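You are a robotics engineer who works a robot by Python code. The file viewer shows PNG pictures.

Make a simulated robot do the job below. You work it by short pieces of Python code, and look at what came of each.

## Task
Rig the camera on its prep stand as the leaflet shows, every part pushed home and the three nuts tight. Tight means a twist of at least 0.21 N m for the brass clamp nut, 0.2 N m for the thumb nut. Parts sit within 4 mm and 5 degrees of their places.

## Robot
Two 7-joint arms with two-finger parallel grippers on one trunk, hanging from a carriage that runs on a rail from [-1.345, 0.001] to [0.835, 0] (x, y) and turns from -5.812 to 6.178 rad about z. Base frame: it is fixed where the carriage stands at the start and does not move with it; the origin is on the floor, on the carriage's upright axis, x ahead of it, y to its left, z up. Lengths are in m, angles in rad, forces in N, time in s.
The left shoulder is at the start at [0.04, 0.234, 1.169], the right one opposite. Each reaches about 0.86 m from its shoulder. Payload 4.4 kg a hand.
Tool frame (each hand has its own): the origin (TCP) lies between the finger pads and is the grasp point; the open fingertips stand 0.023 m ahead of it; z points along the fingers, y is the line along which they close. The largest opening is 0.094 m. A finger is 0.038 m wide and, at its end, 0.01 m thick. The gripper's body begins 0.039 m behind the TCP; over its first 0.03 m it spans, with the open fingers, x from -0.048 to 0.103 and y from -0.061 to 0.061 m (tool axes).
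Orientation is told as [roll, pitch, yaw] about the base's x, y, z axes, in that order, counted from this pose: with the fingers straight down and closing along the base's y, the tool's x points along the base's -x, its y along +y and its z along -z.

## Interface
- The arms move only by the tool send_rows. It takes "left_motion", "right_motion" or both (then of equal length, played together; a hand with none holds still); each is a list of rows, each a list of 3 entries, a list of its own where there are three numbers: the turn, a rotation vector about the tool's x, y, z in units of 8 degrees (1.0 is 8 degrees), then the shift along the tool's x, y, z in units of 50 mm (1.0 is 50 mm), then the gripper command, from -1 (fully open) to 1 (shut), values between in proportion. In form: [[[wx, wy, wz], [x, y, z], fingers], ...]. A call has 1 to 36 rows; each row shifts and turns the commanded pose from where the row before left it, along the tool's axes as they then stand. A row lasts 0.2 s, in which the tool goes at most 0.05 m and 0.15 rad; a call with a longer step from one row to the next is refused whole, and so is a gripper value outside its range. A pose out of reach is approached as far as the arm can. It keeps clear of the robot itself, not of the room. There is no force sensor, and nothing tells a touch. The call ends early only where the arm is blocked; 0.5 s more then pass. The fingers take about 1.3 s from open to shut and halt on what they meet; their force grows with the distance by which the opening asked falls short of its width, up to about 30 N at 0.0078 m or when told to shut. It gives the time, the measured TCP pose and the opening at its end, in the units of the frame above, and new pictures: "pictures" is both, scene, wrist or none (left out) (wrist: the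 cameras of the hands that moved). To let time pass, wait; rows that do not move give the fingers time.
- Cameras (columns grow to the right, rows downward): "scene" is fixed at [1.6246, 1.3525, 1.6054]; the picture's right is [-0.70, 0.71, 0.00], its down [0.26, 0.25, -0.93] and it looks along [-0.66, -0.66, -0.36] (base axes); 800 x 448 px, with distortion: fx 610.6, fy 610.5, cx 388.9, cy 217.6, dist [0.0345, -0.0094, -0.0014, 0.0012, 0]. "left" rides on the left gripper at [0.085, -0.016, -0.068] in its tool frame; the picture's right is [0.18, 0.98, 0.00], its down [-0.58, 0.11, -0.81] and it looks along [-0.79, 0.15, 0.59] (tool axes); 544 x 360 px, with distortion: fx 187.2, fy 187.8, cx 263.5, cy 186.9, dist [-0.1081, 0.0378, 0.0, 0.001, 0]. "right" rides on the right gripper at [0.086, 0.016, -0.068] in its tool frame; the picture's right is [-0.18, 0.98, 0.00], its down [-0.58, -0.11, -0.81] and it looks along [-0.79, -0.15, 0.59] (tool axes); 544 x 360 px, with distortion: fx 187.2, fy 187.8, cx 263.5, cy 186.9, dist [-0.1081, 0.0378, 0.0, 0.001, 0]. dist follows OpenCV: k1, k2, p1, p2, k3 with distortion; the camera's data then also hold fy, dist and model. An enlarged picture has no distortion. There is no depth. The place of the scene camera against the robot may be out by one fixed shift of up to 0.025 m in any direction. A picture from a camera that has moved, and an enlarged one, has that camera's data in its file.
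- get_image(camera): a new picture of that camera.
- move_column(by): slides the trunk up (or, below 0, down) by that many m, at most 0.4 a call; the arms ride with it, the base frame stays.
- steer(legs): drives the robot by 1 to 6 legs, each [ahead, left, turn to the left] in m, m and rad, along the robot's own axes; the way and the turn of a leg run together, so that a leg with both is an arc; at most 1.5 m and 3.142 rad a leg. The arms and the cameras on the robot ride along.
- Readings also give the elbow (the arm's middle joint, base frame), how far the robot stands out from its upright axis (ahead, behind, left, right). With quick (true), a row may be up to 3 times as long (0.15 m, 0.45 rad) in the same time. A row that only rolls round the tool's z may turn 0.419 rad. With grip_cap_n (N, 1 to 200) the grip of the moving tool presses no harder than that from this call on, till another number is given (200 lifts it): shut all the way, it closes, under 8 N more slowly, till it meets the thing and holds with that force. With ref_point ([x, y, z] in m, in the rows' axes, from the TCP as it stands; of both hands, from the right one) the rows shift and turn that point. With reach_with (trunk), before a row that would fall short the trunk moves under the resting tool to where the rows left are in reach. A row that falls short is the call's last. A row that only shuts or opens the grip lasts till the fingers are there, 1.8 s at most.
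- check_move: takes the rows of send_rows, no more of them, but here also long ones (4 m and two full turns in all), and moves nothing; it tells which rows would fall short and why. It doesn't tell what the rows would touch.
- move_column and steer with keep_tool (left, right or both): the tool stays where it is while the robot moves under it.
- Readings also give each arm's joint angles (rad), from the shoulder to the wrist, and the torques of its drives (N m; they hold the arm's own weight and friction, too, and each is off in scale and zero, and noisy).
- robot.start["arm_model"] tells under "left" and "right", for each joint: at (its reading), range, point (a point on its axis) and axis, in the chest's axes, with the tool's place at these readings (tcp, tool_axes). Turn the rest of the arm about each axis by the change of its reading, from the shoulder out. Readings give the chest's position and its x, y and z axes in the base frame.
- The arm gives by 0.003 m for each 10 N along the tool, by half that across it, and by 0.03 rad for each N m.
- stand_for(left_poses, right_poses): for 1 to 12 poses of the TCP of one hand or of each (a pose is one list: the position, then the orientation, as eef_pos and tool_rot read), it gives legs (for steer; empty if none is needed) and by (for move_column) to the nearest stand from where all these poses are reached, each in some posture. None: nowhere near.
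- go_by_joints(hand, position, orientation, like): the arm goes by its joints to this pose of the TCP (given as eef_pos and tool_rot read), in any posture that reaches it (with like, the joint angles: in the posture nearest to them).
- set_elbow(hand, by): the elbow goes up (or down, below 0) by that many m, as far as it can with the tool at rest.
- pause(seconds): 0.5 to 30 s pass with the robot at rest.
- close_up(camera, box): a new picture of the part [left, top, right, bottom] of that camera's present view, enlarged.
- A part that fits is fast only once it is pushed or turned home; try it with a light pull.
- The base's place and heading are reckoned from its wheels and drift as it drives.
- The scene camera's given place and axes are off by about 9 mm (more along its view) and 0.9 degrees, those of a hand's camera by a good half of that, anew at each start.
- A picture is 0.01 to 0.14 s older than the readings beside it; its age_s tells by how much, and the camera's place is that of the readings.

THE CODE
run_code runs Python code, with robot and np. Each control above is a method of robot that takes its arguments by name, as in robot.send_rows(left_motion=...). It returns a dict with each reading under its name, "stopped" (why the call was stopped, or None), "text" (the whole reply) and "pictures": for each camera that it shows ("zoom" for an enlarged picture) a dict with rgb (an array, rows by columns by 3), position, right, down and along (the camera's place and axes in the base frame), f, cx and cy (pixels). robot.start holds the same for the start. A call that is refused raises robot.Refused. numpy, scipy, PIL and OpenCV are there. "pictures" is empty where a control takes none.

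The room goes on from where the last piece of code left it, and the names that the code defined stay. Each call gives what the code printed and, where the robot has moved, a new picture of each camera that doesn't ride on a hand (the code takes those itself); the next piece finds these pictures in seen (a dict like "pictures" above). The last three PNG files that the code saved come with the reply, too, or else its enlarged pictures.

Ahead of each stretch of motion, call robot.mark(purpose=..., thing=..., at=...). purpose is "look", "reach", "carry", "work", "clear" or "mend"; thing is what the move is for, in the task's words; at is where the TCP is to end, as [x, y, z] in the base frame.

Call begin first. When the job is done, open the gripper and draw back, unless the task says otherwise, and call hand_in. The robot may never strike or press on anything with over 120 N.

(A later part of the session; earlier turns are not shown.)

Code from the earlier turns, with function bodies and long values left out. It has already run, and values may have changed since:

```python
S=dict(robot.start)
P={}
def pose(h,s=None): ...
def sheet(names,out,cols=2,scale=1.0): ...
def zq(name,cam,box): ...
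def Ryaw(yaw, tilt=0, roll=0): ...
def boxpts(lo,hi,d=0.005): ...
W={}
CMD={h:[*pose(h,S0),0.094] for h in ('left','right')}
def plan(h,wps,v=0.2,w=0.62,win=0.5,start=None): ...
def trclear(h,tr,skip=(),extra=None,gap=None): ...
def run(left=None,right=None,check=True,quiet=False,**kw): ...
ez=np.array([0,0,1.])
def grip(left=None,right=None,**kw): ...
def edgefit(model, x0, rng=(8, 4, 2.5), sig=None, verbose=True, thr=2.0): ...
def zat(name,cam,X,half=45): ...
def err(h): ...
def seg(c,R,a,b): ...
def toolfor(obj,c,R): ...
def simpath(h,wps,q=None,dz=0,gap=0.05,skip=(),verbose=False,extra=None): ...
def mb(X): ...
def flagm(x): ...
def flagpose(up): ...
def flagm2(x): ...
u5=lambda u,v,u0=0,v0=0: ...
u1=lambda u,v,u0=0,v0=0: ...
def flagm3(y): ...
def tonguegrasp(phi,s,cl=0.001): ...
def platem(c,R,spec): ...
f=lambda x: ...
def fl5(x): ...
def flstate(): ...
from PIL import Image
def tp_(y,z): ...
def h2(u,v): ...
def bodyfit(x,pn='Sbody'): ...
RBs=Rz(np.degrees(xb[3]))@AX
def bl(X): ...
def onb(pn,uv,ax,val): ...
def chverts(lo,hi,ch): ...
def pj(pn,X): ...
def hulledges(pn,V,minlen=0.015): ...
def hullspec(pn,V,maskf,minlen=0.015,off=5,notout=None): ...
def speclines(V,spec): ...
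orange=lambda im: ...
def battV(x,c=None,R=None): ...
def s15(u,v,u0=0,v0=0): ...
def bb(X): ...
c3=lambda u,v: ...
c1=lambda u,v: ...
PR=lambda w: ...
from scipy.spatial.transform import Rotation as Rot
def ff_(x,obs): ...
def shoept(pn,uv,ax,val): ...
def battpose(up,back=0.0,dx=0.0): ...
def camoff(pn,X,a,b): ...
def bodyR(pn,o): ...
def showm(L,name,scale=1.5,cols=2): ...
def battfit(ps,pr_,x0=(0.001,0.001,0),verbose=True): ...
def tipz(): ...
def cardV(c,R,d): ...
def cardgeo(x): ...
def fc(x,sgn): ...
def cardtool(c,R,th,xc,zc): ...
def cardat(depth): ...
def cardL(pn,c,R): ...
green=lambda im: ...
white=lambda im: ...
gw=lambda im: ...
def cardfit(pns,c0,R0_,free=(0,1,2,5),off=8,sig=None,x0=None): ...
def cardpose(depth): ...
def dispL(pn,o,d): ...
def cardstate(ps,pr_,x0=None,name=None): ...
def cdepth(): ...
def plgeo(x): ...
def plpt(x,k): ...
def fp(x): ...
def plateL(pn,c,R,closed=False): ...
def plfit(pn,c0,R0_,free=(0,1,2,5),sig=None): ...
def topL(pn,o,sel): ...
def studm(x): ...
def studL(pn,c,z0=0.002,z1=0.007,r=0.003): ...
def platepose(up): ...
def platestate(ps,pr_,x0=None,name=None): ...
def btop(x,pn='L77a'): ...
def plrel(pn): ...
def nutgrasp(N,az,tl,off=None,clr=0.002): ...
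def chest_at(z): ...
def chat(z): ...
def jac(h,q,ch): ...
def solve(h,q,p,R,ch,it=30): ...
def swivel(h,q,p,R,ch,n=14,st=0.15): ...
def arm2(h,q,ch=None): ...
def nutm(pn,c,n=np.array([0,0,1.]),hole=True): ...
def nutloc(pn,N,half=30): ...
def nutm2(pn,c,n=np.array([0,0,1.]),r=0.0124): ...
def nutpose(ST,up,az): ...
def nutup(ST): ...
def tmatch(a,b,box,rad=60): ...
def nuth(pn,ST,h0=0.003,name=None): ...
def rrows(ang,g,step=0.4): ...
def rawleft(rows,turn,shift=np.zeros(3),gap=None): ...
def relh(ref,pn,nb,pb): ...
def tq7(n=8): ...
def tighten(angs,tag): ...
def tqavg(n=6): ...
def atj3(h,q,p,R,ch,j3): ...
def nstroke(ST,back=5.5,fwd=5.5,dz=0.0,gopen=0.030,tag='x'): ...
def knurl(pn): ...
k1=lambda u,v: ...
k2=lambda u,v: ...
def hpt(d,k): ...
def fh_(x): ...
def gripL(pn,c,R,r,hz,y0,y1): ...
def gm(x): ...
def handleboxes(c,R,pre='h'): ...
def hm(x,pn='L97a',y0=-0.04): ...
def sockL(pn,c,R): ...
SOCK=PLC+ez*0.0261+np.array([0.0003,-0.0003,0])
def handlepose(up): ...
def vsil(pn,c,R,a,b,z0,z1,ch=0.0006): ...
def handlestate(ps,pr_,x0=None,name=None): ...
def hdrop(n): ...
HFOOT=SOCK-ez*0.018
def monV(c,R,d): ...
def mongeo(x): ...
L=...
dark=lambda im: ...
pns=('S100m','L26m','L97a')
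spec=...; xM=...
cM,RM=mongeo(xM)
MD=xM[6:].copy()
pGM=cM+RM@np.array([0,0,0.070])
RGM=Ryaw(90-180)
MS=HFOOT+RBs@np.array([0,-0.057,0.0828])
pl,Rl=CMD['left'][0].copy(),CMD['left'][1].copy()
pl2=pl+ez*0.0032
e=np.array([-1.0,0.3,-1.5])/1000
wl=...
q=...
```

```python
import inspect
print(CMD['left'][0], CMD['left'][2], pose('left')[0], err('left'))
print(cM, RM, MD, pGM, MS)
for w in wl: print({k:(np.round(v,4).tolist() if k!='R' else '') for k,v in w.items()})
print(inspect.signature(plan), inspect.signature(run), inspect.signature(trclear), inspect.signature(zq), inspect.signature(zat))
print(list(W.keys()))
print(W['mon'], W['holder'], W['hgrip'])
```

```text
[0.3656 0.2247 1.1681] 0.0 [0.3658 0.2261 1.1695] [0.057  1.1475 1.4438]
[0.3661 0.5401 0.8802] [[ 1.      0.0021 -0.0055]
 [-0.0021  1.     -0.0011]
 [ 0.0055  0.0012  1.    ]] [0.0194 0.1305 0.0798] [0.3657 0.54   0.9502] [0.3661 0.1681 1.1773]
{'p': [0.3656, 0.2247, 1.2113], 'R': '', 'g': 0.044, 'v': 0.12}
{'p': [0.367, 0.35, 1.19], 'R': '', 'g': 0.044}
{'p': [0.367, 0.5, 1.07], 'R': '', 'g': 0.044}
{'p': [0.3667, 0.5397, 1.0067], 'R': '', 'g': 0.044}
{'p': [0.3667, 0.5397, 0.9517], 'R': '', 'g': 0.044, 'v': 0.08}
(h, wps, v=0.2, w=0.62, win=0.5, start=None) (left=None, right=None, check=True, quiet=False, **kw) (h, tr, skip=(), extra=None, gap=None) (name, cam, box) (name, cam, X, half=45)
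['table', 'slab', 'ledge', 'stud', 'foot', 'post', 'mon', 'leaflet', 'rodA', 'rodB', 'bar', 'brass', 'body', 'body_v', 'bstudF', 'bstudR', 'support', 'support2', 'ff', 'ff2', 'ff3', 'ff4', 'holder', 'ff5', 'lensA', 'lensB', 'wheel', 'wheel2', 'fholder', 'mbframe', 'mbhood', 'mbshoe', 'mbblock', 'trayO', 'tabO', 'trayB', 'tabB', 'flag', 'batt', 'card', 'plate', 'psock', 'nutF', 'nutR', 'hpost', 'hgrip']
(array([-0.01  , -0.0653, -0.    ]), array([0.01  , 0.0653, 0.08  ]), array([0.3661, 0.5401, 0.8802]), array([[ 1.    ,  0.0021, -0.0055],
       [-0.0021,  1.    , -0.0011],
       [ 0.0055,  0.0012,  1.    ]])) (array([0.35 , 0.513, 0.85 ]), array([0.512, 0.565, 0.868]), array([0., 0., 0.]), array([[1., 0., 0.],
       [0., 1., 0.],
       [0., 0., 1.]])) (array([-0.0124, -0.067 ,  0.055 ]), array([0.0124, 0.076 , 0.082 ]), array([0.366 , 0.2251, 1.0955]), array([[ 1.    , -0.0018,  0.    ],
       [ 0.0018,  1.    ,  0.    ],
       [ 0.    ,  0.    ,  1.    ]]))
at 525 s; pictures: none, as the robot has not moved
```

```python
pl,Rl,_=CMD['left']
pl2=pl+np.array([0,0,0.0032])
robot.mark(purpose='clear',thing='handle',at=[0.3656,0.2247,1.2113])
run(left=[(pl2,Rl,0.0)]+[(pl2,Rl,0.044)]*3)
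print(err('left'), S.get('left_opening'), )
tr=plan('left',wl[:4])
print(len(tr), trclear('left',tr,skip=('hgrip','hpost','mon')))
print(trclear('left',tr,skip=()))
```

```text
t 526.1 rows 4
left p [0.3653 0.2253 1.1692] err mm [-0.3  0.6 -2.1] rot mrad [ 3.   7.  -0.7] gap 0.0442 
   q [1.599, 1.011, -1.648, 2.367, 1.536, -1.532, -0.211] tq [12.55, -0.28, 5.94, 0.84, 0.08, -0.1, 0.29] elb [0.2667, 0.5359, 1.3465]
[ 0.7138  0.8427 -2.232 ] None
15 [(41.0, 'psock', 0, [-0.014, -0.022, 0.023]), (48.1, 'nutF', 0, [-0.019, -0.022, 0.023]), (48.9, 'nutR', 0, [0.019, -0.022, 0.023]), (57.6, 'bstudF', 0, [-0.019, -0.022, 0.023])]
[(9.0, 'hgrip', 4, [-0.019, -0.022, 0.023]), (11.8, 'hpost', 0, [0.009, 0.022, 0.023]), (26.0, 'mon', 14, [0.019, -0.022, 0.023]), (41.0, 'psock', 0, [-0.014, -0.022, 0.023])]
at 526 s; pictures: scene
```

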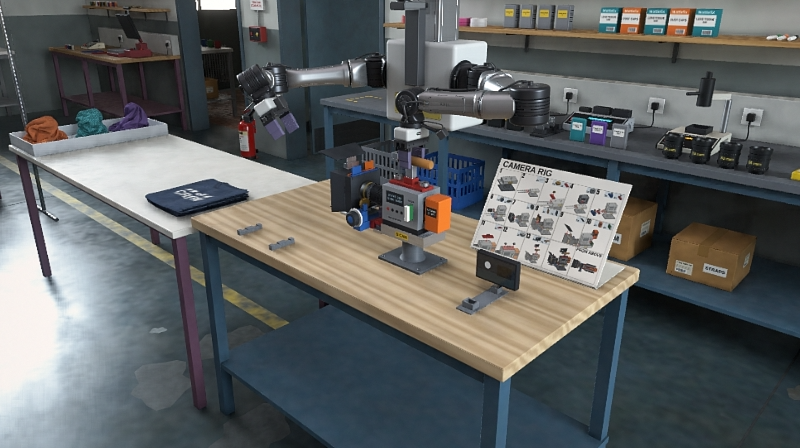

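```python
robot.mark(purpose='reach',thing='monitor',at=[0.3667,0.5397,0.9517])
run(left=tr)
zq('L100a','left',[0,0,544,360])
zat('S100a','scene',cM+np.array([0,0,0.07]),60)
zat('S100b','scene',MS+np.array([0,0.03,-0.02]),45)
zat('R100a','right',MS+np.array([0,0.03,-0.02]),50)
print(sheet(['L100a','S100a','S100b','R100a'],'o100.png',2,1.0))
```

```text
t 529.6 rows 15
left p [0.3653 0.5414 1.0046] err mm [-1.4  1.7 -2.1] rot mrad [ 0.   2.  -0.2] gap 0.0442 
   q [1.26, 1.513, -1.777, 1.812, 1.419, -1.079, -1.23] tq [7.94, 6.07, 6.29, 0.49, 0.15, -0.17, 0.24] elb [0.0852, 0.6027, 1.3239]
None
at 530 s; pictures: scene, o100.png.png
```

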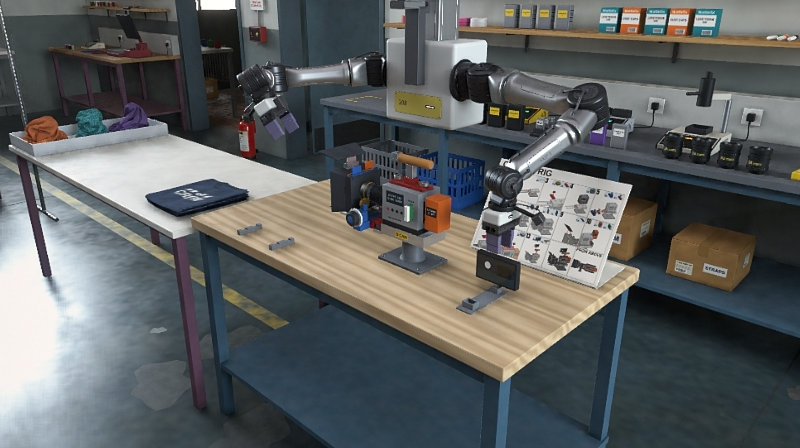

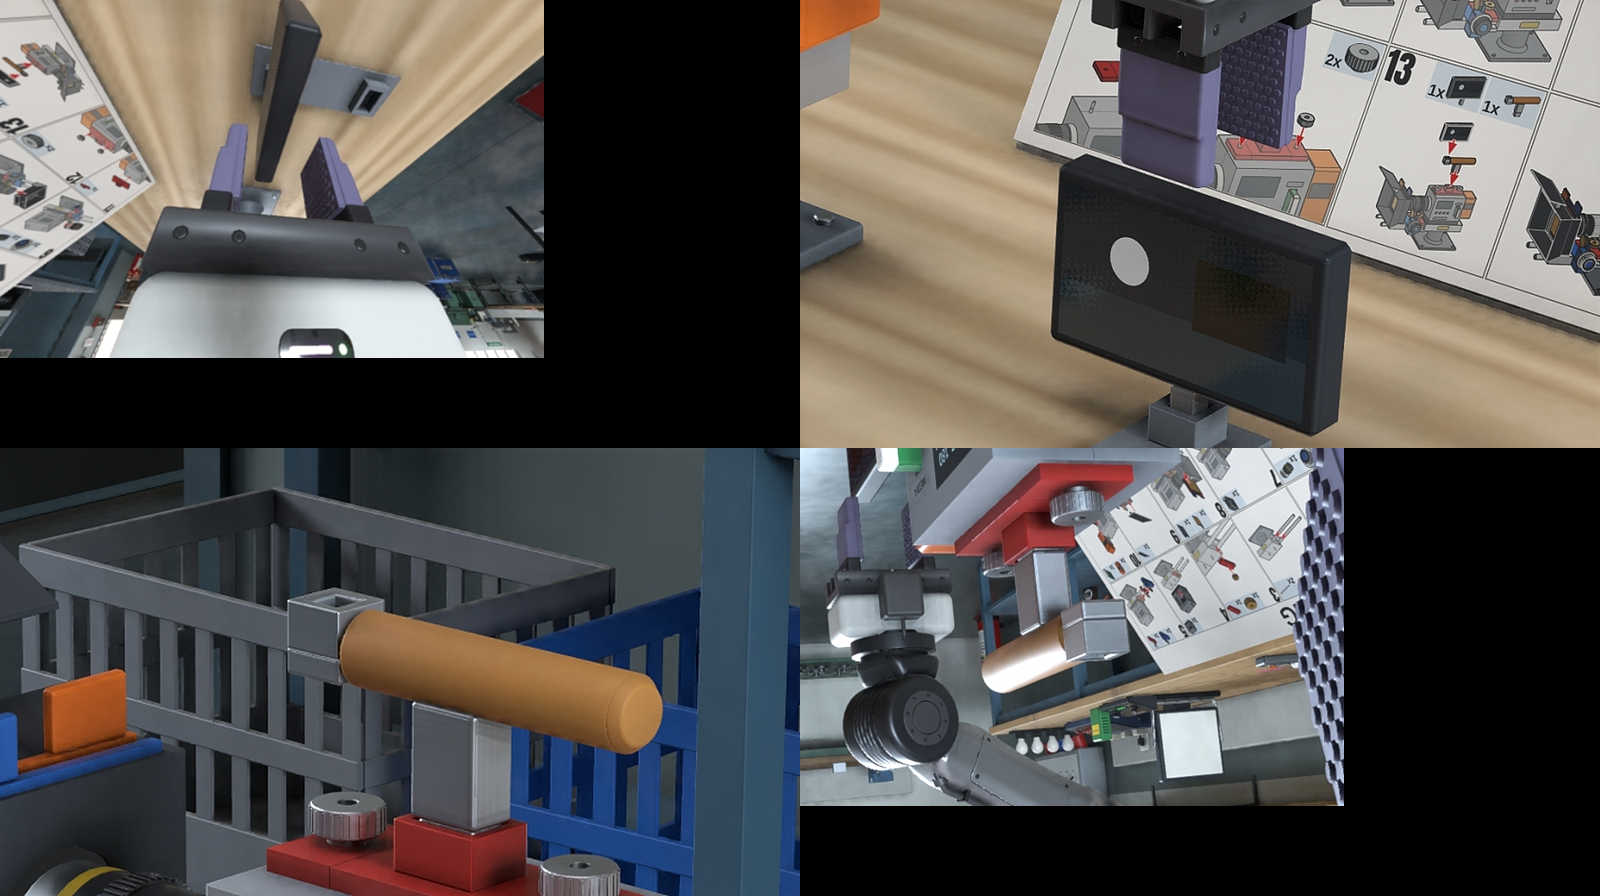

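```python
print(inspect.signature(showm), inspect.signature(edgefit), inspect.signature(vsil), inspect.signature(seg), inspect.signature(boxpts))
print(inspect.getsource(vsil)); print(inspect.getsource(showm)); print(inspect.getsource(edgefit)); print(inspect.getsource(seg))
def boxlines(pn,c,R,lo,hi):
    L=[]
    import itertools
    cs=[np.array(v) for v in itertools.product(*zip(lo,hi))]
    for i in range(8):
        for j in range(i+1,8):
            if np.sum(cs[i]!=cs[j])==1: L.append((pn,seg(c+R@cs[i],c+R@cs[j])))
    return L
zq('L100b','left',[200,0,360,200])
lo=np.array([-MD[0]/2,-MD[1]/2,0]);hi=np.array([MD[0]/2,MD[1]/2,MD[2]])
showm(boxlines('L100b',cM,RM,lo,hi)+boxlines('S100a',cM,RM,lo,hi),'o100b',1.0,2)
```

```text
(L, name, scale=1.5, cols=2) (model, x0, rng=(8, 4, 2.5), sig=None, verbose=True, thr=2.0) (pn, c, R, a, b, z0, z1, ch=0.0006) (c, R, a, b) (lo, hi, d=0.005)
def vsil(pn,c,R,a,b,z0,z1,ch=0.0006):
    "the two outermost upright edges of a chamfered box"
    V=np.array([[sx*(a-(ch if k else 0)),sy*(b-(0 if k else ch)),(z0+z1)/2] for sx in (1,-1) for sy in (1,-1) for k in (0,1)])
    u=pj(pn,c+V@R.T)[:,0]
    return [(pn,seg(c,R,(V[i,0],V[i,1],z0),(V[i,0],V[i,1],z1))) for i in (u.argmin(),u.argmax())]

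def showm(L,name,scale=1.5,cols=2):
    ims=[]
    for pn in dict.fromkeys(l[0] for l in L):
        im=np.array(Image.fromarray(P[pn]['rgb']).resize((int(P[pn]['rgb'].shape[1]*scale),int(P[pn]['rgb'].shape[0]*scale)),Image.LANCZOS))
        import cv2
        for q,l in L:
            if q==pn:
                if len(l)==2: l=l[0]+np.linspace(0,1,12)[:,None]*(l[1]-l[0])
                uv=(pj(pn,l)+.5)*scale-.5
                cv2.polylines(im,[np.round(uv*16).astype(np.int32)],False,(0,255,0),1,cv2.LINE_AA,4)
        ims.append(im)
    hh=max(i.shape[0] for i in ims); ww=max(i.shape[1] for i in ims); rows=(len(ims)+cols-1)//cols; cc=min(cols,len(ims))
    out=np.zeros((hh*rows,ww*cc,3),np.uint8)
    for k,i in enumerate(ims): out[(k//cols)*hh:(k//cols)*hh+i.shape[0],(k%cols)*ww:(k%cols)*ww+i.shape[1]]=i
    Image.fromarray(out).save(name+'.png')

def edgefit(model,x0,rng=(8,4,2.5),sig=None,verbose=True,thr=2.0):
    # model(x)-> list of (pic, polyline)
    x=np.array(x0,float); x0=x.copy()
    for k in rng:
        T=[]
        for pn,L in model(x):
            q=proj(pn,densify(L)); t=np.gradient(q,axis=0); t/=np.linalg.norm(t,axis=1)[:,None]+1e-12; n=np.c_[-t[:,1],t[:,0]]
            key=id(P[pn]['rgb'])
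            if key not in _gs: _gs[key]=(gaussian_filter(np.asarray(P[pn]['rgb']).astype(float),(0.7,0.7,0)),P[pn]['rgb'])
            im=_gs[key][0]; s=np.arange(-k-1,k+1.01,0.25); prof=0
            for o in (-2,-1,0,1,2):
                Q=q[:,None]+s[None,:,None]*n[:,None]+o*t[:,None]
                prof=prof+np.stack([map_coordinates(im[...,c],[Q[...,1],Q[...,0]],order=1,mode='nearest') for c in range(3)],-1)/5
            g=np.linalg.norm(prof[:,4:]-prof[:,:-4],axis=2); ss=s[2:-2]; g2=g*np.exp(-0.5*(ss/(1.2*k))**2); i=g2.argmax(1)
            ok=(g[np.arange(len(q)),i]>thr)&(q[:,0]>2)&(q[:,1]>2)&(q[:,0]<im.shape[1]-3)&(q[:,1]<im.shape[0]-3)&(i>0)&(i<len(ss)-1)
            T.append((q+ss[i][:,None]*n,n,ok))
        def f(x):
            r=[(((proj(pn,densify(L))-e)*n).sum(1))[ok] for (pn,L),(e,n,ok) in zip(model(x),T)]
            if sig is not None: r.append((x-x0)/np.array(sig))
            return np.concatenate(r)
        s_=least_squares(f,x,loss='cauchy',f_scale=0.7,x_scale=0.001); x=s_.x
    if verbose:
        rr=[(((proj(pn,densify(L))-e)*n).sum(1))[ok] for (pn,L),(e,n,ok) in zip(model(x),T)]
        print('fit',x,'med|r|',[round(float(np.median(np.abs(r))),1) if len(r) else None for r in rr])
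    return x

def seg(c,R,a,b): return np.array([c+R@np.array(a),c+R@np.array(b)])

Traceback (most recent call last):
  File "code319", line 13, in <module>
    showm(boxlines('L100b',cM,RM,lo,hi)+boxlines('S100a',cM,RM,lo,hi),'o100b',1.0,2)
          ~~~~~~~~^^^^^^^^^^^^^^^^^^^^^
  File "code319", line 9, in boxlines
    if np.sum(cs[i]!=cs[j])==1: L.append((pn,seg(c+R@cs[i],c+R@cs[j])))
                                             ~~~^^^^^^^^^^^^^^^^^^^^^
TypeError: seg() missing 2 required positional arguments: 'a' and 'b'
at 530 s; pictures: 1849_zoom.png
```

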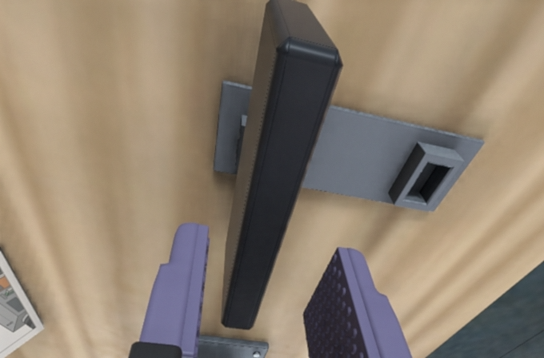

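```python
def boxlines(pn,c,R,lo,hi):
    L=[]
    import itertools
    cs=[np.array(v) for v in itertools.product(*zip(lo,hi))]
    for i in range(8):
        for j in range(i+1,8):
            if np.sum(cs[i]!=cs[j])==1: L.append((pn,seg(c,R,cs[i],cs[j])))
    return L
mlo=np.array([-MD[0]/2,-MD[1]/2,0]);mhi=np.array([MD[0]/2,MD[1]/2,MD[2]])
showm(boxlines('L100b',cM,RM,mlo,mhi)+boxlines('S100a',cM,RM,mlo,mhi),'o100c',1.2,2)
```

```text
at 530 s; pictures: o100c.png
```

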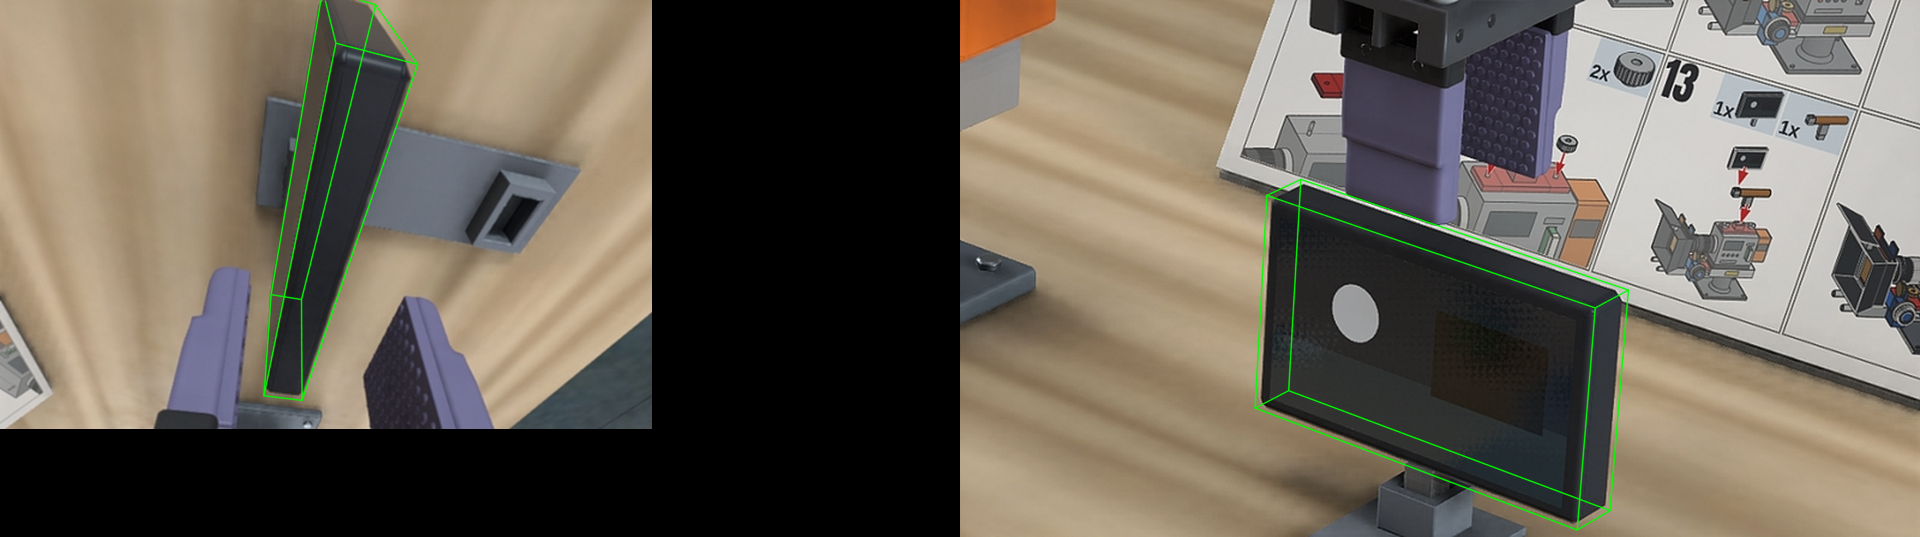

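```python
V0=monV(cM,RM,MD)
spec=hullspec('L100b',V0,dark)+hullspec('S100a',V0,dark)
def mdl(x):
    return speclines(monV(cM+x[:3],Rot.from_rotvec(x[3:6]).as_matrix()@RM,MD),spec)
x=edgefit(mdl,np.zeros(6),sig=[0.003,0.003,0.003,0.02,0.02,0.02])
print(np.round(x*1000,1))
spec=hullspec('L100b',V0,dark)
x=edgefit(mdl,np.zeros(6),sig=[0.003,0.001,0.0005,0.005,0.005,0.02])
print(np.round(x*1000,1))
zat('S100c','scene',MS+np.array([0,0.0,0.0]),22)
zat('R100c','right',MS+np.array([0,0.0,0.0]),22)
zat('S100d','scene',cM+np.array([0,0.0,-0.008]),22)
sheet(['S100c','R100c','S100d'],'o100d',2,1.0)
print(pose('left'))
```

```text
fit [-0.0005 -0.     -0.0002  0.0007  0.0089 -0.0011] med|r| [0.2, 0.3, 0.3, 0.3, 0.2, 0.2, 0.3, 0.2]
[-0.5 -0.  -0.2  0.7  8.9 -1.1]
fit [-0.0006  0.      0.0001 -0.0008  0.0093 -0.001 ] med|r| [0.3, 0.2, 0.0, 0.0]
[-0.6  0.   0.1 -0.8  9.3 -1. ]
(array([0.3653, 0.5414, 1.0046]), array([[ 0.0002,  1.    , -0.002 ],
       [ 1.    , -0.0002,  0.    ],
       [ 0.    , -0.002 , -1.    ]]))
at 530 s; pictures: o100d.png
```

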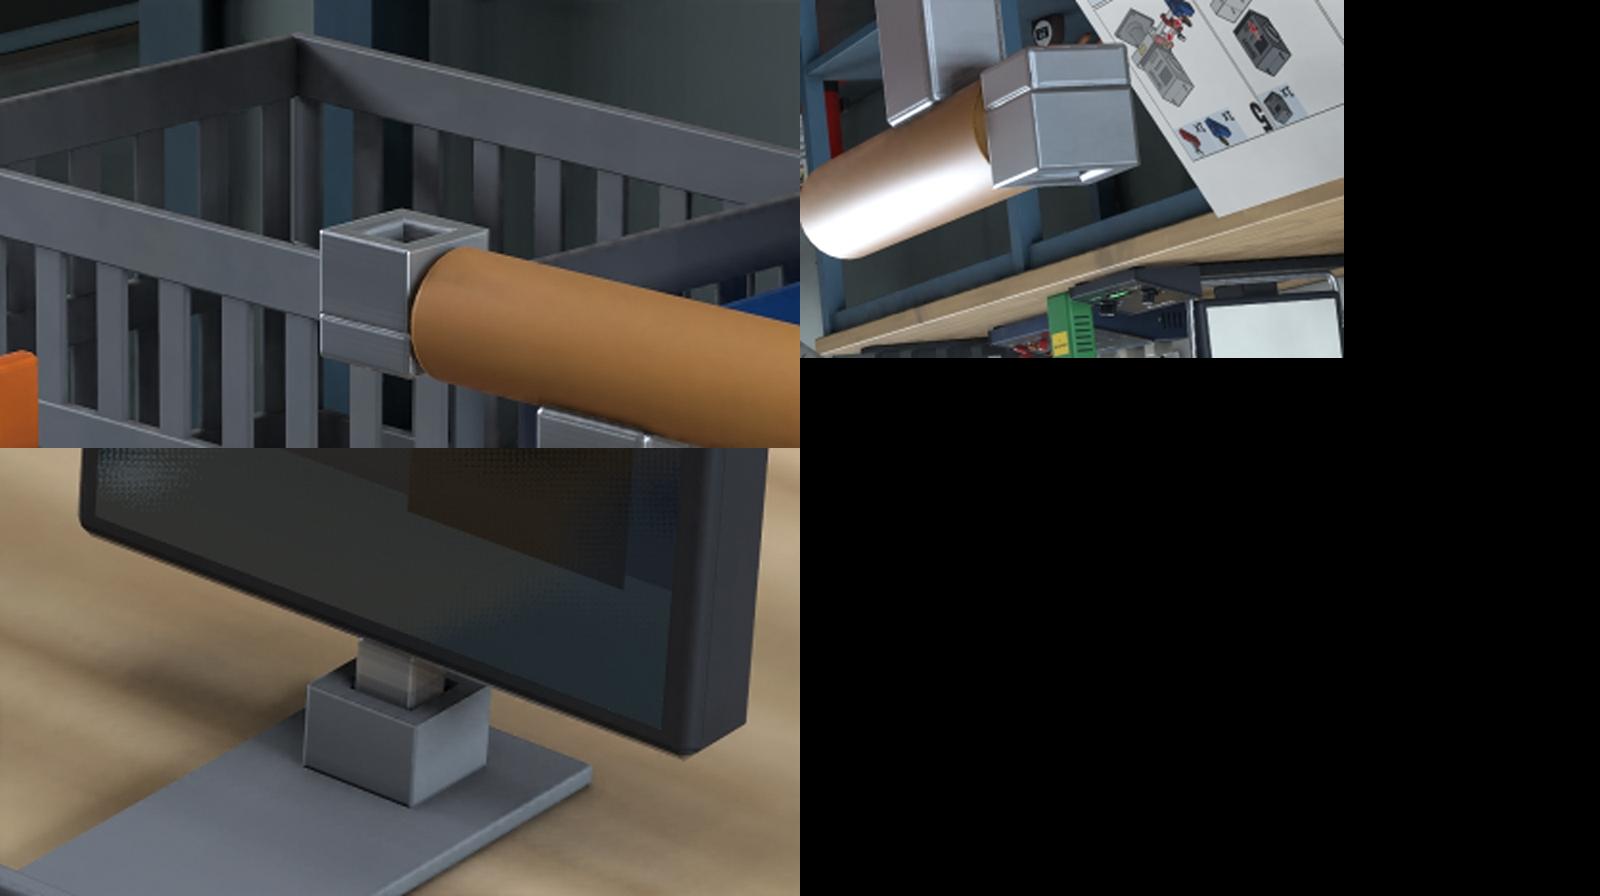

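```python
cM2=cM+np.array([-0.0005,0,0]); RM2=Rot.from_rotvec([0,0.007,-0.001]).as_matrix()@RM
tgt=np.array([0.3669,0.5389,0.9519])
run(left=plan('left',[dict(p=tgt,R=CMD['left'][1],g=0.044,v=0.09)]))
zq('L100c','left',[130,0,430,240])
```

```text
t 531.2 rows 6
left p [0.3656 0.5395 0.9492] err mm [-1.3  0.6 -2.7] rot mrad [-0.   2.   1.8] gap 0.0442 
   q [1.243, 1.429, -1.908, 1.719, 1.401, -0.927, -1.213] tq [8.11, 6.97, 5.92, 0.64, -0.05, -0.14, 0.27] elb [0.114, 0.6002, 1.3115]
at 531 s; pictures: scene, 1858_zoom.png
```

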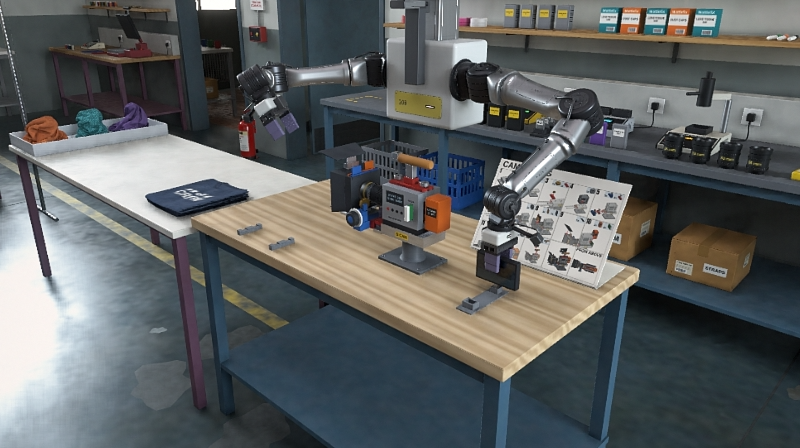

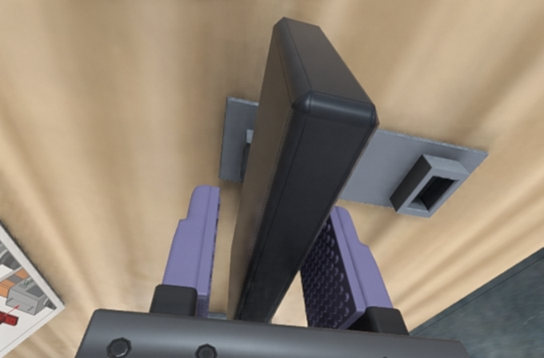

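```python
grip(left=0.0,grip_cap_n=24)
print(pose('left'),err('left'))
zq('L101a','left',[130,0,430,240])
zat('S101a','scene',cM+np.array([0,0,0.04]),60)
zat('S101b','scene',cM+np.array([0,0.0,-0.008]),22)
V0=monV(cM2,RM2,MD)
spec=hullspec('L101a',V0,dark)+hullspec('S101a',V0,dark)
def mdl(x):
    return speclines(monV(cM2+x[:3],Rot.from_rotvec(x[3:6]).as_matrix()@RM2,MD),spec)
x=edgefit(mdl,np.zeros(6),sig=[0.003,0.003,0.003,0.02,0.02,0.02])
print(np.round(x*1000,1))
showm(mdl(x),'o101a',1.2,2)
xM=x
```

```text
grip t 532.7 None 0.0199 0.0894
(array([0.3658, 0.5395, 0.9492]), array([[-0.0018,  1.    , -0.002 ],
       [ 1.    ,  0.0018, -0.    ],
       [ 0.    , -0.002 , -1.    ]])) [-0.6626  0.931  -2.6173]
fit [-0.0001 -0.0002 -0.0002  0.0021  0.0043  0.0022] med|r| [0.4, 0.0, 0.2, 0.3, 0.2, 0.0, 0.2]
[-0.1 -0.2 -0.2  2.1  4.3  2.2]
at 533 s; pictures: scene, o101a.png
```

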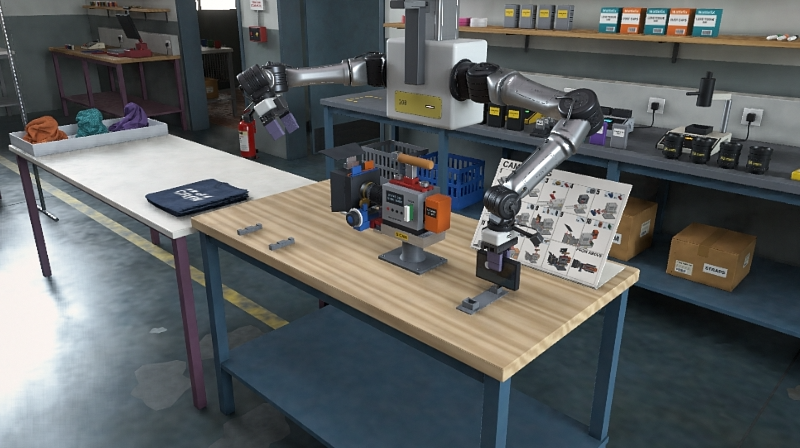

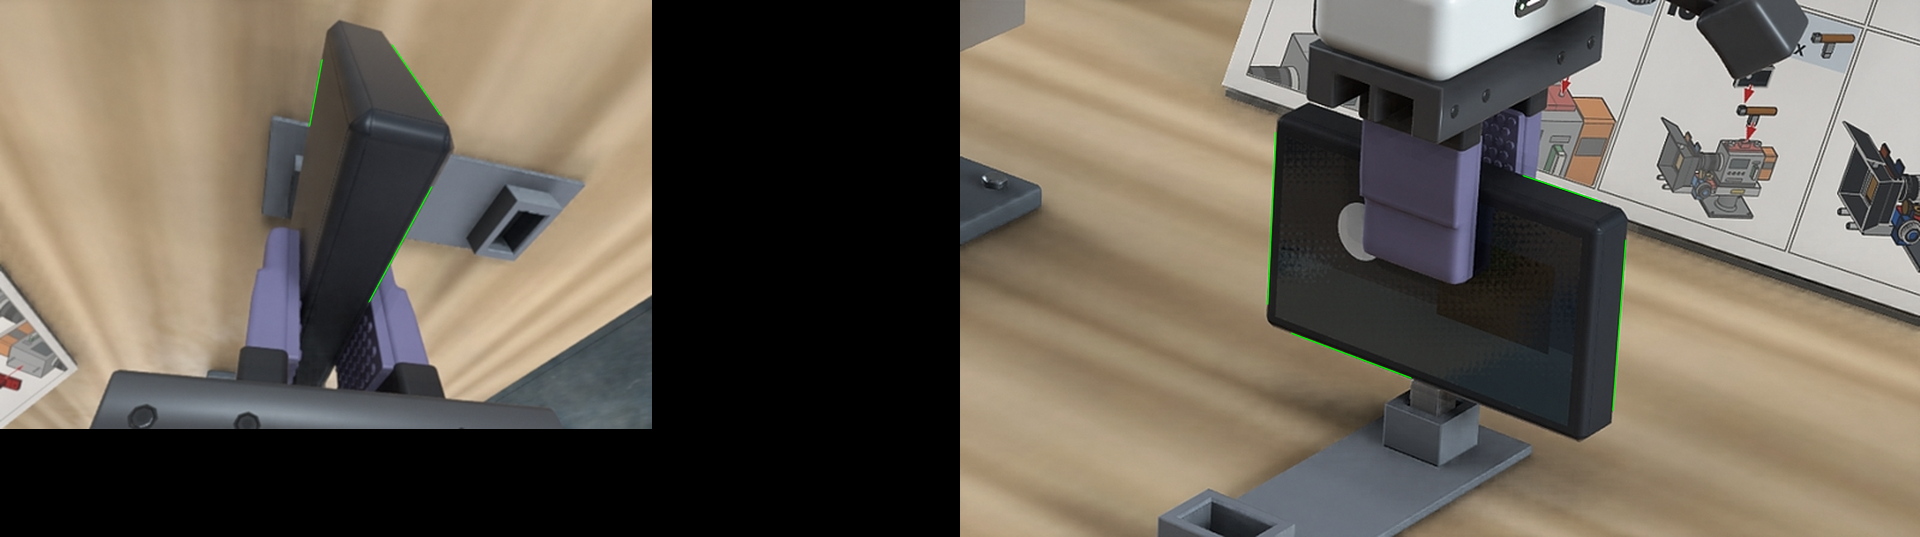

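```python
p,R=pose('left')
cMh=cM2+xM[:3]; RMh=Rot.from_rotvec(xM[3:6]).as_matrix()@RM2
print(RMh)
MOBJ=(R.T@(cMh-p),R.T@np.eye(3))   # the flat pads square it up
MOBJ=(np.array([MOBJ[0][0],0.0,MOBJ[0][2]]),Ryaw(-90).T)
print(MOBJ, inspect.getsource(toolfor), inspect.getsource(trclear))
I3=np.eye(3)
def sockm(x,pns=('S100c','R100c')):
    c=MS+x[:3]; a=0.0113+x[3]; b=0.0105+x[4]; Rk=Rot.from_rotvec([x[5],x[6],x[7]]).as_matrix()
    L=[]
    for pn in pns:
        L+=vsil(pn,c,Rk,a,b,-0.007 if pn[0]=='S' else -0.014,-0.001)
        if pn[0]=='S':
            L+=[(pn,seg(c,Rk,(-a,-b+.001,0),(-a,b-.001,0))),(pn,seg(c,Rk,(-a+.001,-b,0),(a-.001,-b,0))),(pn,seg(c,Rk,(a,-b,-0.001),(a,-b,-0.022)))]
        else:
            L+=[(pn,seg(c,Rk,(-a,-b+.001,0),(-a,b-.001,0))),(pn,seg(c,Rk,(a,-b,-0.001),(a,-b,-0.014))),(pn,seg(c,Rk,(-a+.001,b,0),(a-.001,b,0)))]
    return L
showm(sockm(np.zeros(8)),'o101b',1.2,2)
```

```text
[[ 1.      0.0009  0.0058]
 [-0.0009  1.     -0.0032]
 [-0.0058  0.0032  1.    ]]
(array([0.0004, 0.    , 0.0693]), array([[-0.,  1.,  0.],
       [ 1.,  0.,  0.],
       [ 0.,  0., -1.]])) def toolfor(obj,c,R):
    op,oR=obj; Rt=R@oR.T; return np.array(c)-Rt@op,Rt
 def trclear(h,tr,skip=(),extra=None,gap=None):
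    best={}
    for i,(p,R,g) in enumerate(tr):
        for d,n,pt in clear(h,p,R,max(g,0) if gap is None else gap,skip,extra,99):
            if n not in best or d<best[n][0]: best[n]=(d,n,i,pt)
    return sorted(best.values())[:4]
at 533 s; pictures: o101b.png
```

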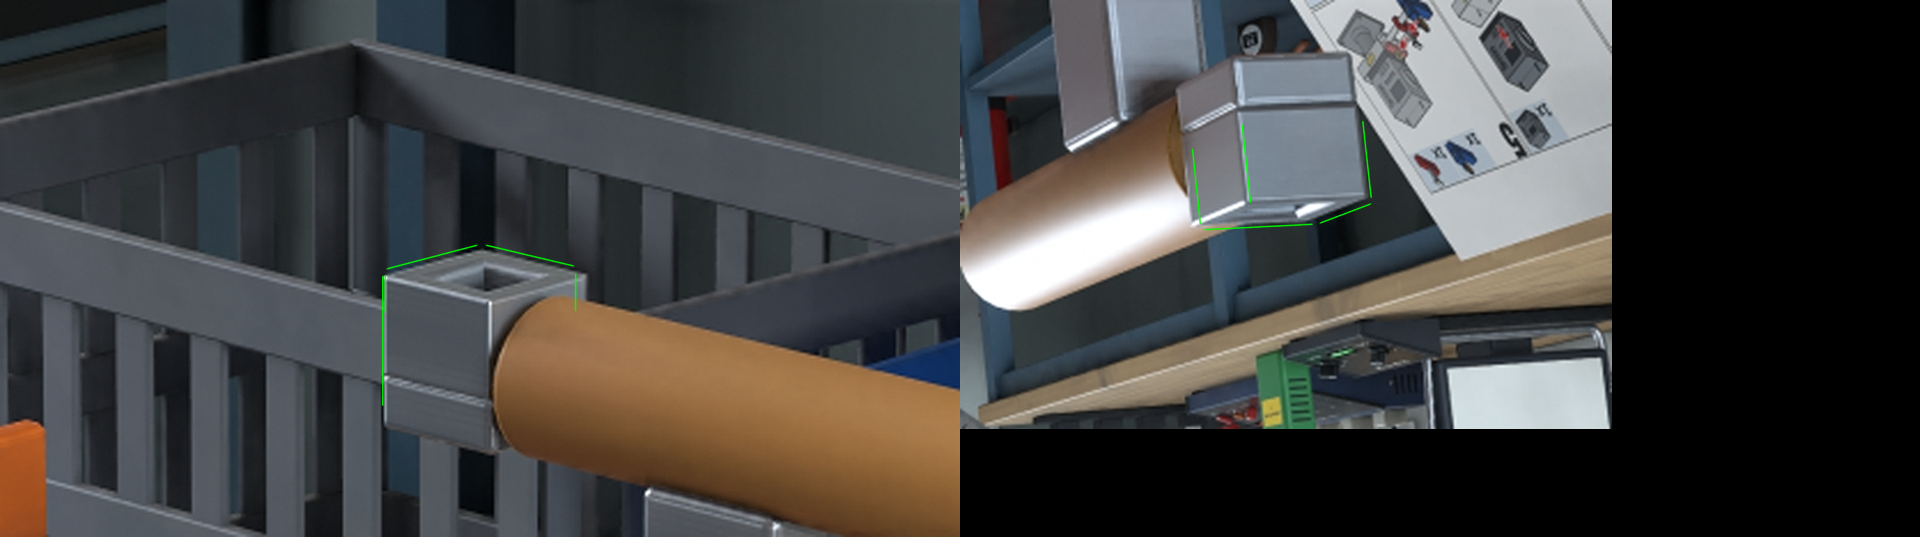

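```python
x=edgefit(sockm,np.array([0,0.0008,-0.0008,0,0.0012,0,0,0]),rng=(6,4,2.5),sig=[.003,.003,.003,.002,.002,.02,.02,.03])
print(np.round(x*1000,2))
xS=x
MS2=MS+x[:3]; SA=0.0113+x[3]; SB=0.0105+x[4]
L=sockm(x)
# hole
for pn in ('S100c','R100c'):
    for (a,b) in [(0.0054,0.0064)]:
        L+=[(pn,np.array([MS2+np.array(v) for v in [(a,b,0),(a,-b,0),(-a,-b,0),(-a,b,0),(a,b,0)]]))]
showm(L,'o101c',1.2,2)
print(MS2,SA,SB)
Wm=W.pop('mon')
```

```text
fit [ 0.0006  0.0018 -0.0008 -0.0002  0.0012 -0.007   0.0028 -0.0091] med|r| [1.0, 0.2, 0.6, 0.2, 0.3, 0.6, 0.2, 0.4, 0.2, 0.9]
[ 0.61  1.82 -0.8  -0.21  1.16 -6.95  2.78 -9.1 ]
[0.3667 0.1699 1.1765] 0.01109244340721645 0.01166355655962362
at 533 s; pictures: o101c.png
```

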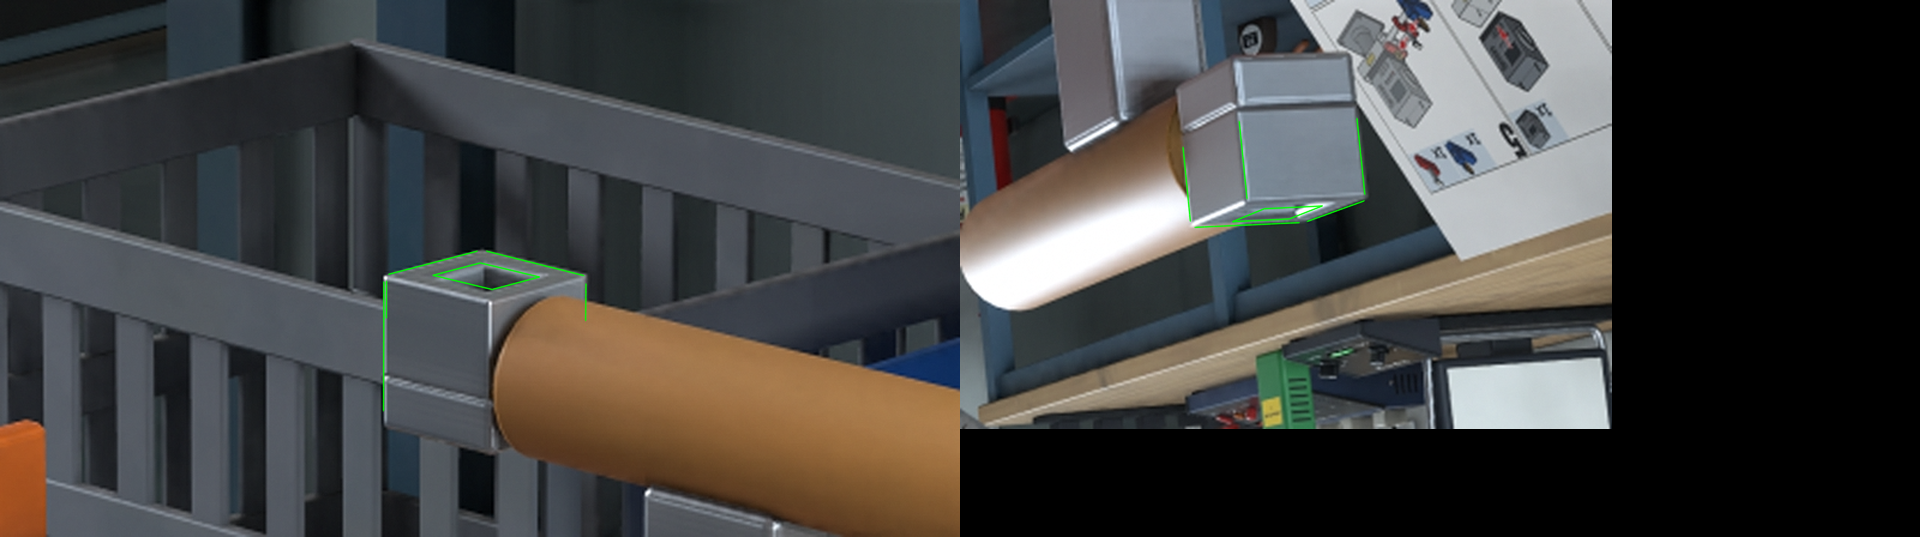

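```python
Rl=CMD['left'][1]; pl=CMD['left'][0]
ex_=np.vstack([boxpts(mlo,mhi,0.006),boxpts(np.array([-.005,-.006,-.030]),np.array([.005,.006,0]),0.004)])
EXM=ex_@MOBJ[1].T+MOBJ[0]
hov=np.array([MS2[0]+0.0005,MS2[1]-0.0004-0.0010,1.2825])
wm=[dict(p=pl+np.array([0,0,0.03]),R=Rl,g=0.0,v=0.07),
    dict(p=pl+np.array([0,0,0.10]),R=Rl,g=0.0),
    dict(p=np.array([0.3668,0.42,1.27]),R=Rl,g=0.0),
    dict(p=np.array([0.3670,0.30,1.305]),R=Rl,g=0.0),
    dict(p=np.array([0.3670,0.19,1.300]),R=Rl,g=0.0,v=0.15),
    dict(p=hov,R=Rl,g=0.0,v=0.06)]
tr=plan('left',wm)
print(len(tr),trclear('left',tr[4:],extra=EXM,gap=0.02))
for p_,R_,g_ in tr: print(np.round(p_,4))
print(simpath('left',[(a,b) for a,b,c in tr]))
```

```text
22 [(5.7, 'hgrip', 17, [-0.006, -0.005, 0.099]), (46.5, 'hpost', 14, [0.006, -0.005, 0.099]), (60.9, 'batt', 4, [-0.065, 0.01, 0.069]), (74.3, 'nutF', 17, [-0.006, -0.005, 0.099])]
[0.3669 0.5389 0.9549]
[0.3669 0.5389 0.9634]
[0.3669 0.5389 0.9801]
[0.3669 0.5389 1.0074]
[0.3669 0.5347 1.0432]
[0.3669 0.523  1.0794]
[0.3669 0.5049 1.1142]
[0.3669 0.4861 1.1488]
[0.3668 0.4672 1.1835]
[0.3668 0.4483 1.2181]
[0.3668 0.4274 1.25  ]
[0.3668 0.3992 1.2728]
[0.3669 0.3638 1.2864]
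[0.367  0.3267 1.2966]
[0.367  0.2925 1.3024]
[0.367  0.2614 1.3032]
[0.367  0.2316 1.3019]
[0.367  0.2049 1.2997]
[0.3671 0.1864 1.2951]
[0.3671 0.176  1.2886]
[0.3672 0.1704 1.2841]
[0.3672 0.1685 1.2825]
(array([ 1.7658,  0.8233, -1.4622,  2.293 ,  1.8377, -1.6697, -0.0805]), {'err': 0.0, 'lim': 0.22, 'j6': 0.94, 'arm': (0.146, 'batt'), 'trav': 5.3})
at 533 s; pictures: none, as the robot has not moved
```

```python
robot.mark(purpose='carry',thing='monitor',at=[0.367,0.1685,1.256])
run(left=tr)
zat('S102a','scene',MS2+np.array([0,0.0,0.012]),22)
zat('R102a','right',MS2+np.array([0,0.0,0.012]),26)
zat('S102b','scene',MS2+np.array([0,0.0,0.05]),55)
zq('L102a','left',[130,0,430,240])
sheet(['S102a','R102a','S102b','L102a'],'o102a',2,1.0)
```

```text
t 537.4 rows 22
left p [0.3679 0.1685 1.2815] err mm [ 0.7  0.  -1. ] rot mrad [-0.   2.   1.8] gap 0.0199 
   q [1.791, 0.829, -1.492, 2.293, 1.843, -1.651, -0.089] tq [13.48, -1.52, 6.19, -2.59, -0.03, 0.02, 0.32] elb [0.3123, 0.4892, 1.4053]
at 537 s; pictures: scene, o102a.png
```

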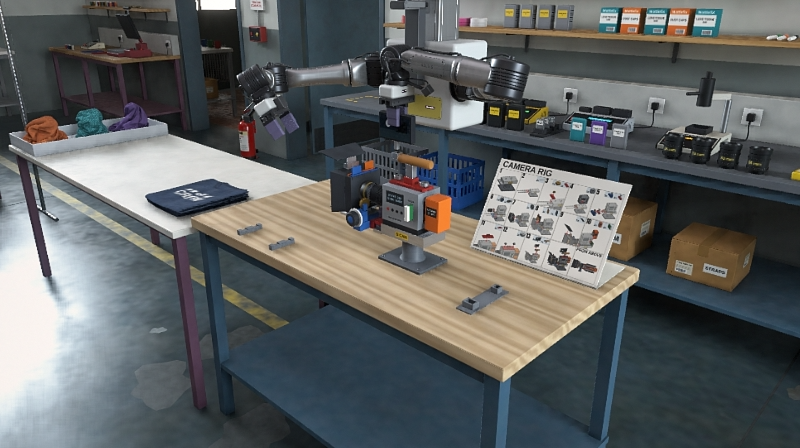

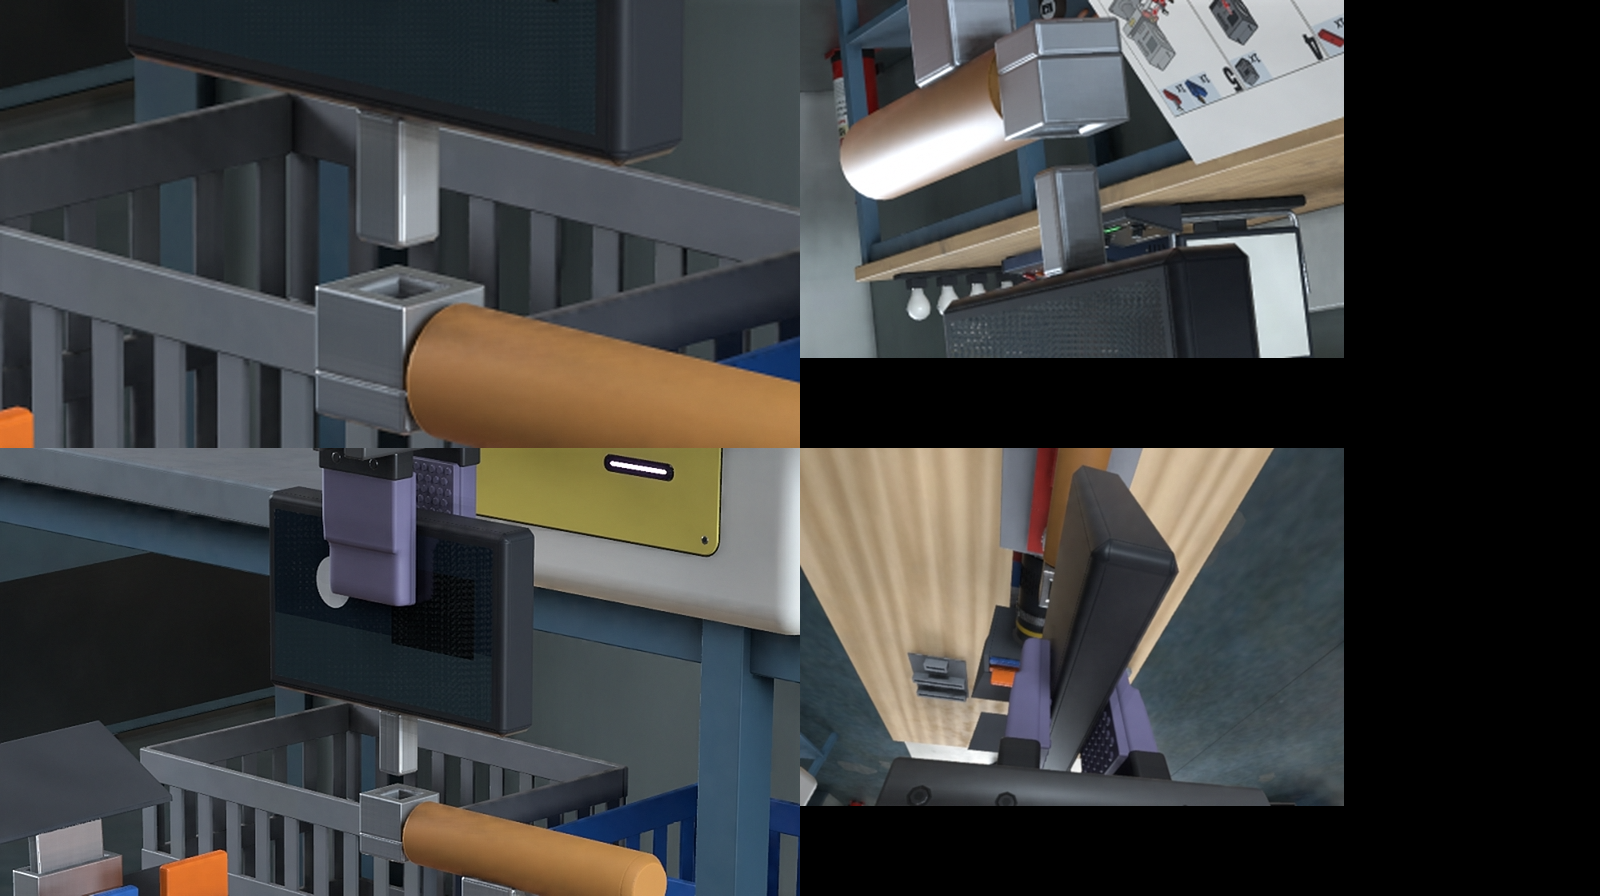

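```python
zat('S102c','scene',MS2+np.array([0,0.0,0.006]),16)
zat('R102c','right',MS2+np.array([0,0.0,0.006]),20)
def relfit(pS,pR,tip0,zlo=0.002,zhi=0.016,name=None):
    def m(x):
        c=MS2+np.array([x[0],x[1],x[2]]); a=SA+x[3]; b=SB+x[4]; Rk=Rot.from_rotvec([x[5],x[6],0]).as_matrix()
        L=[]
        L+=[vsil(pS,c,Rk,a,b,-0.022,-0.001)[0],vsil(pS,c,Rk,a,b,-0.005,-0.001)[1]]
        L+=vsil(pR,c,Rk,a,b,-0.014,-0.001)
        L+=[(pS,seg(c,Rk,(-a,0.0055,0),(-a,b-.001,0))),(pS,seg(c,Rk,(0.0055,-b,0),(a-.001,-b,0)))]
        t_=tip0+np.array([x[7],x[8],0]); Rt=Rot.from_rotvec([x[11],x[12],0]).as_matrix()
        for pn in (pS,pR): L+=vsil(pn,t_,Rt,0.005+x[9],0.006+x[10],zlo,zhi,ch=0.0007)
        return L
    x=edgefit(m,np.zeros(13),rng=(7,4,2.5),sig=[.003,.003,.003,.001,.001,.02,.02,.004,.004,.001,.001,.02,.02])
    print('sock',np.round((MS2+x[:3]),4),'ab',np.round(x[3:5]*1000,2),'tilt',np.round(x[5:7]*1000,1))
    print('stem',np.round(tip0[:2]+x[7:9],4),'ab',np.round(x[9:11]*1000,2),'tilt',np.round(x[11:13]*1000,1))
    d=(tip0[:2]+x[7:9])-(MS2[:2]+x[:2]); print('stem - socket mm',np.round(d*1000,2))
    if name: showm(m(x),name,1.2,2)
    return x,d
tip0=np.array([MS2[0],MS2[1],MS2[2]+0.009])
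x,d=relfit('S102c','R102c',tip0,name='o102b')
x,d=relfit('S102a','R102a',tip0)
```

```text
fit [ 0.      0.0001  0.0002  0.0001 -0.0001  0.0033 -0.0051  0.0012  0.0002  0.0009 -0.0002  0.0014  0.0016] med|r| [0.3, 0.0, 0.7, 0.3, 0.2, 0.2, 0.1, 0.1, 0.2, 0.6]
sock [0.3667 0.1699 1.1767] ab [ 0.1  -0.09] tilt [ 3.3 -5.1]
stem [0.3679 0.1701] ab [ 0.88 -0.2 ] tilt [1.4 1.6]
stem - socket mm [1.19 0.17]
fit [-0.0001 -0.      0.0001  0.0001 -0.0001  0.0054 -0.0093  0.0011  0.0002  0.001  -0.0003  0.0007  0.0043] med|r| [0.3, 0.0, 0.2, 0.3, 0.1, 0.0, 0.0, 0.0, 0.1, 0.3]
sock [0.3666 0.1699 1.1766] ab [ 0.14 -0.14] tilt [ 5.4 -9.3]
stem [0.3679 0.1701] ab [ 0.96 -0.28] tilt [0.7 4.3]
stem - socket mm [1.23 0.2 ]
at 537 s; pictures: o102b.png
```

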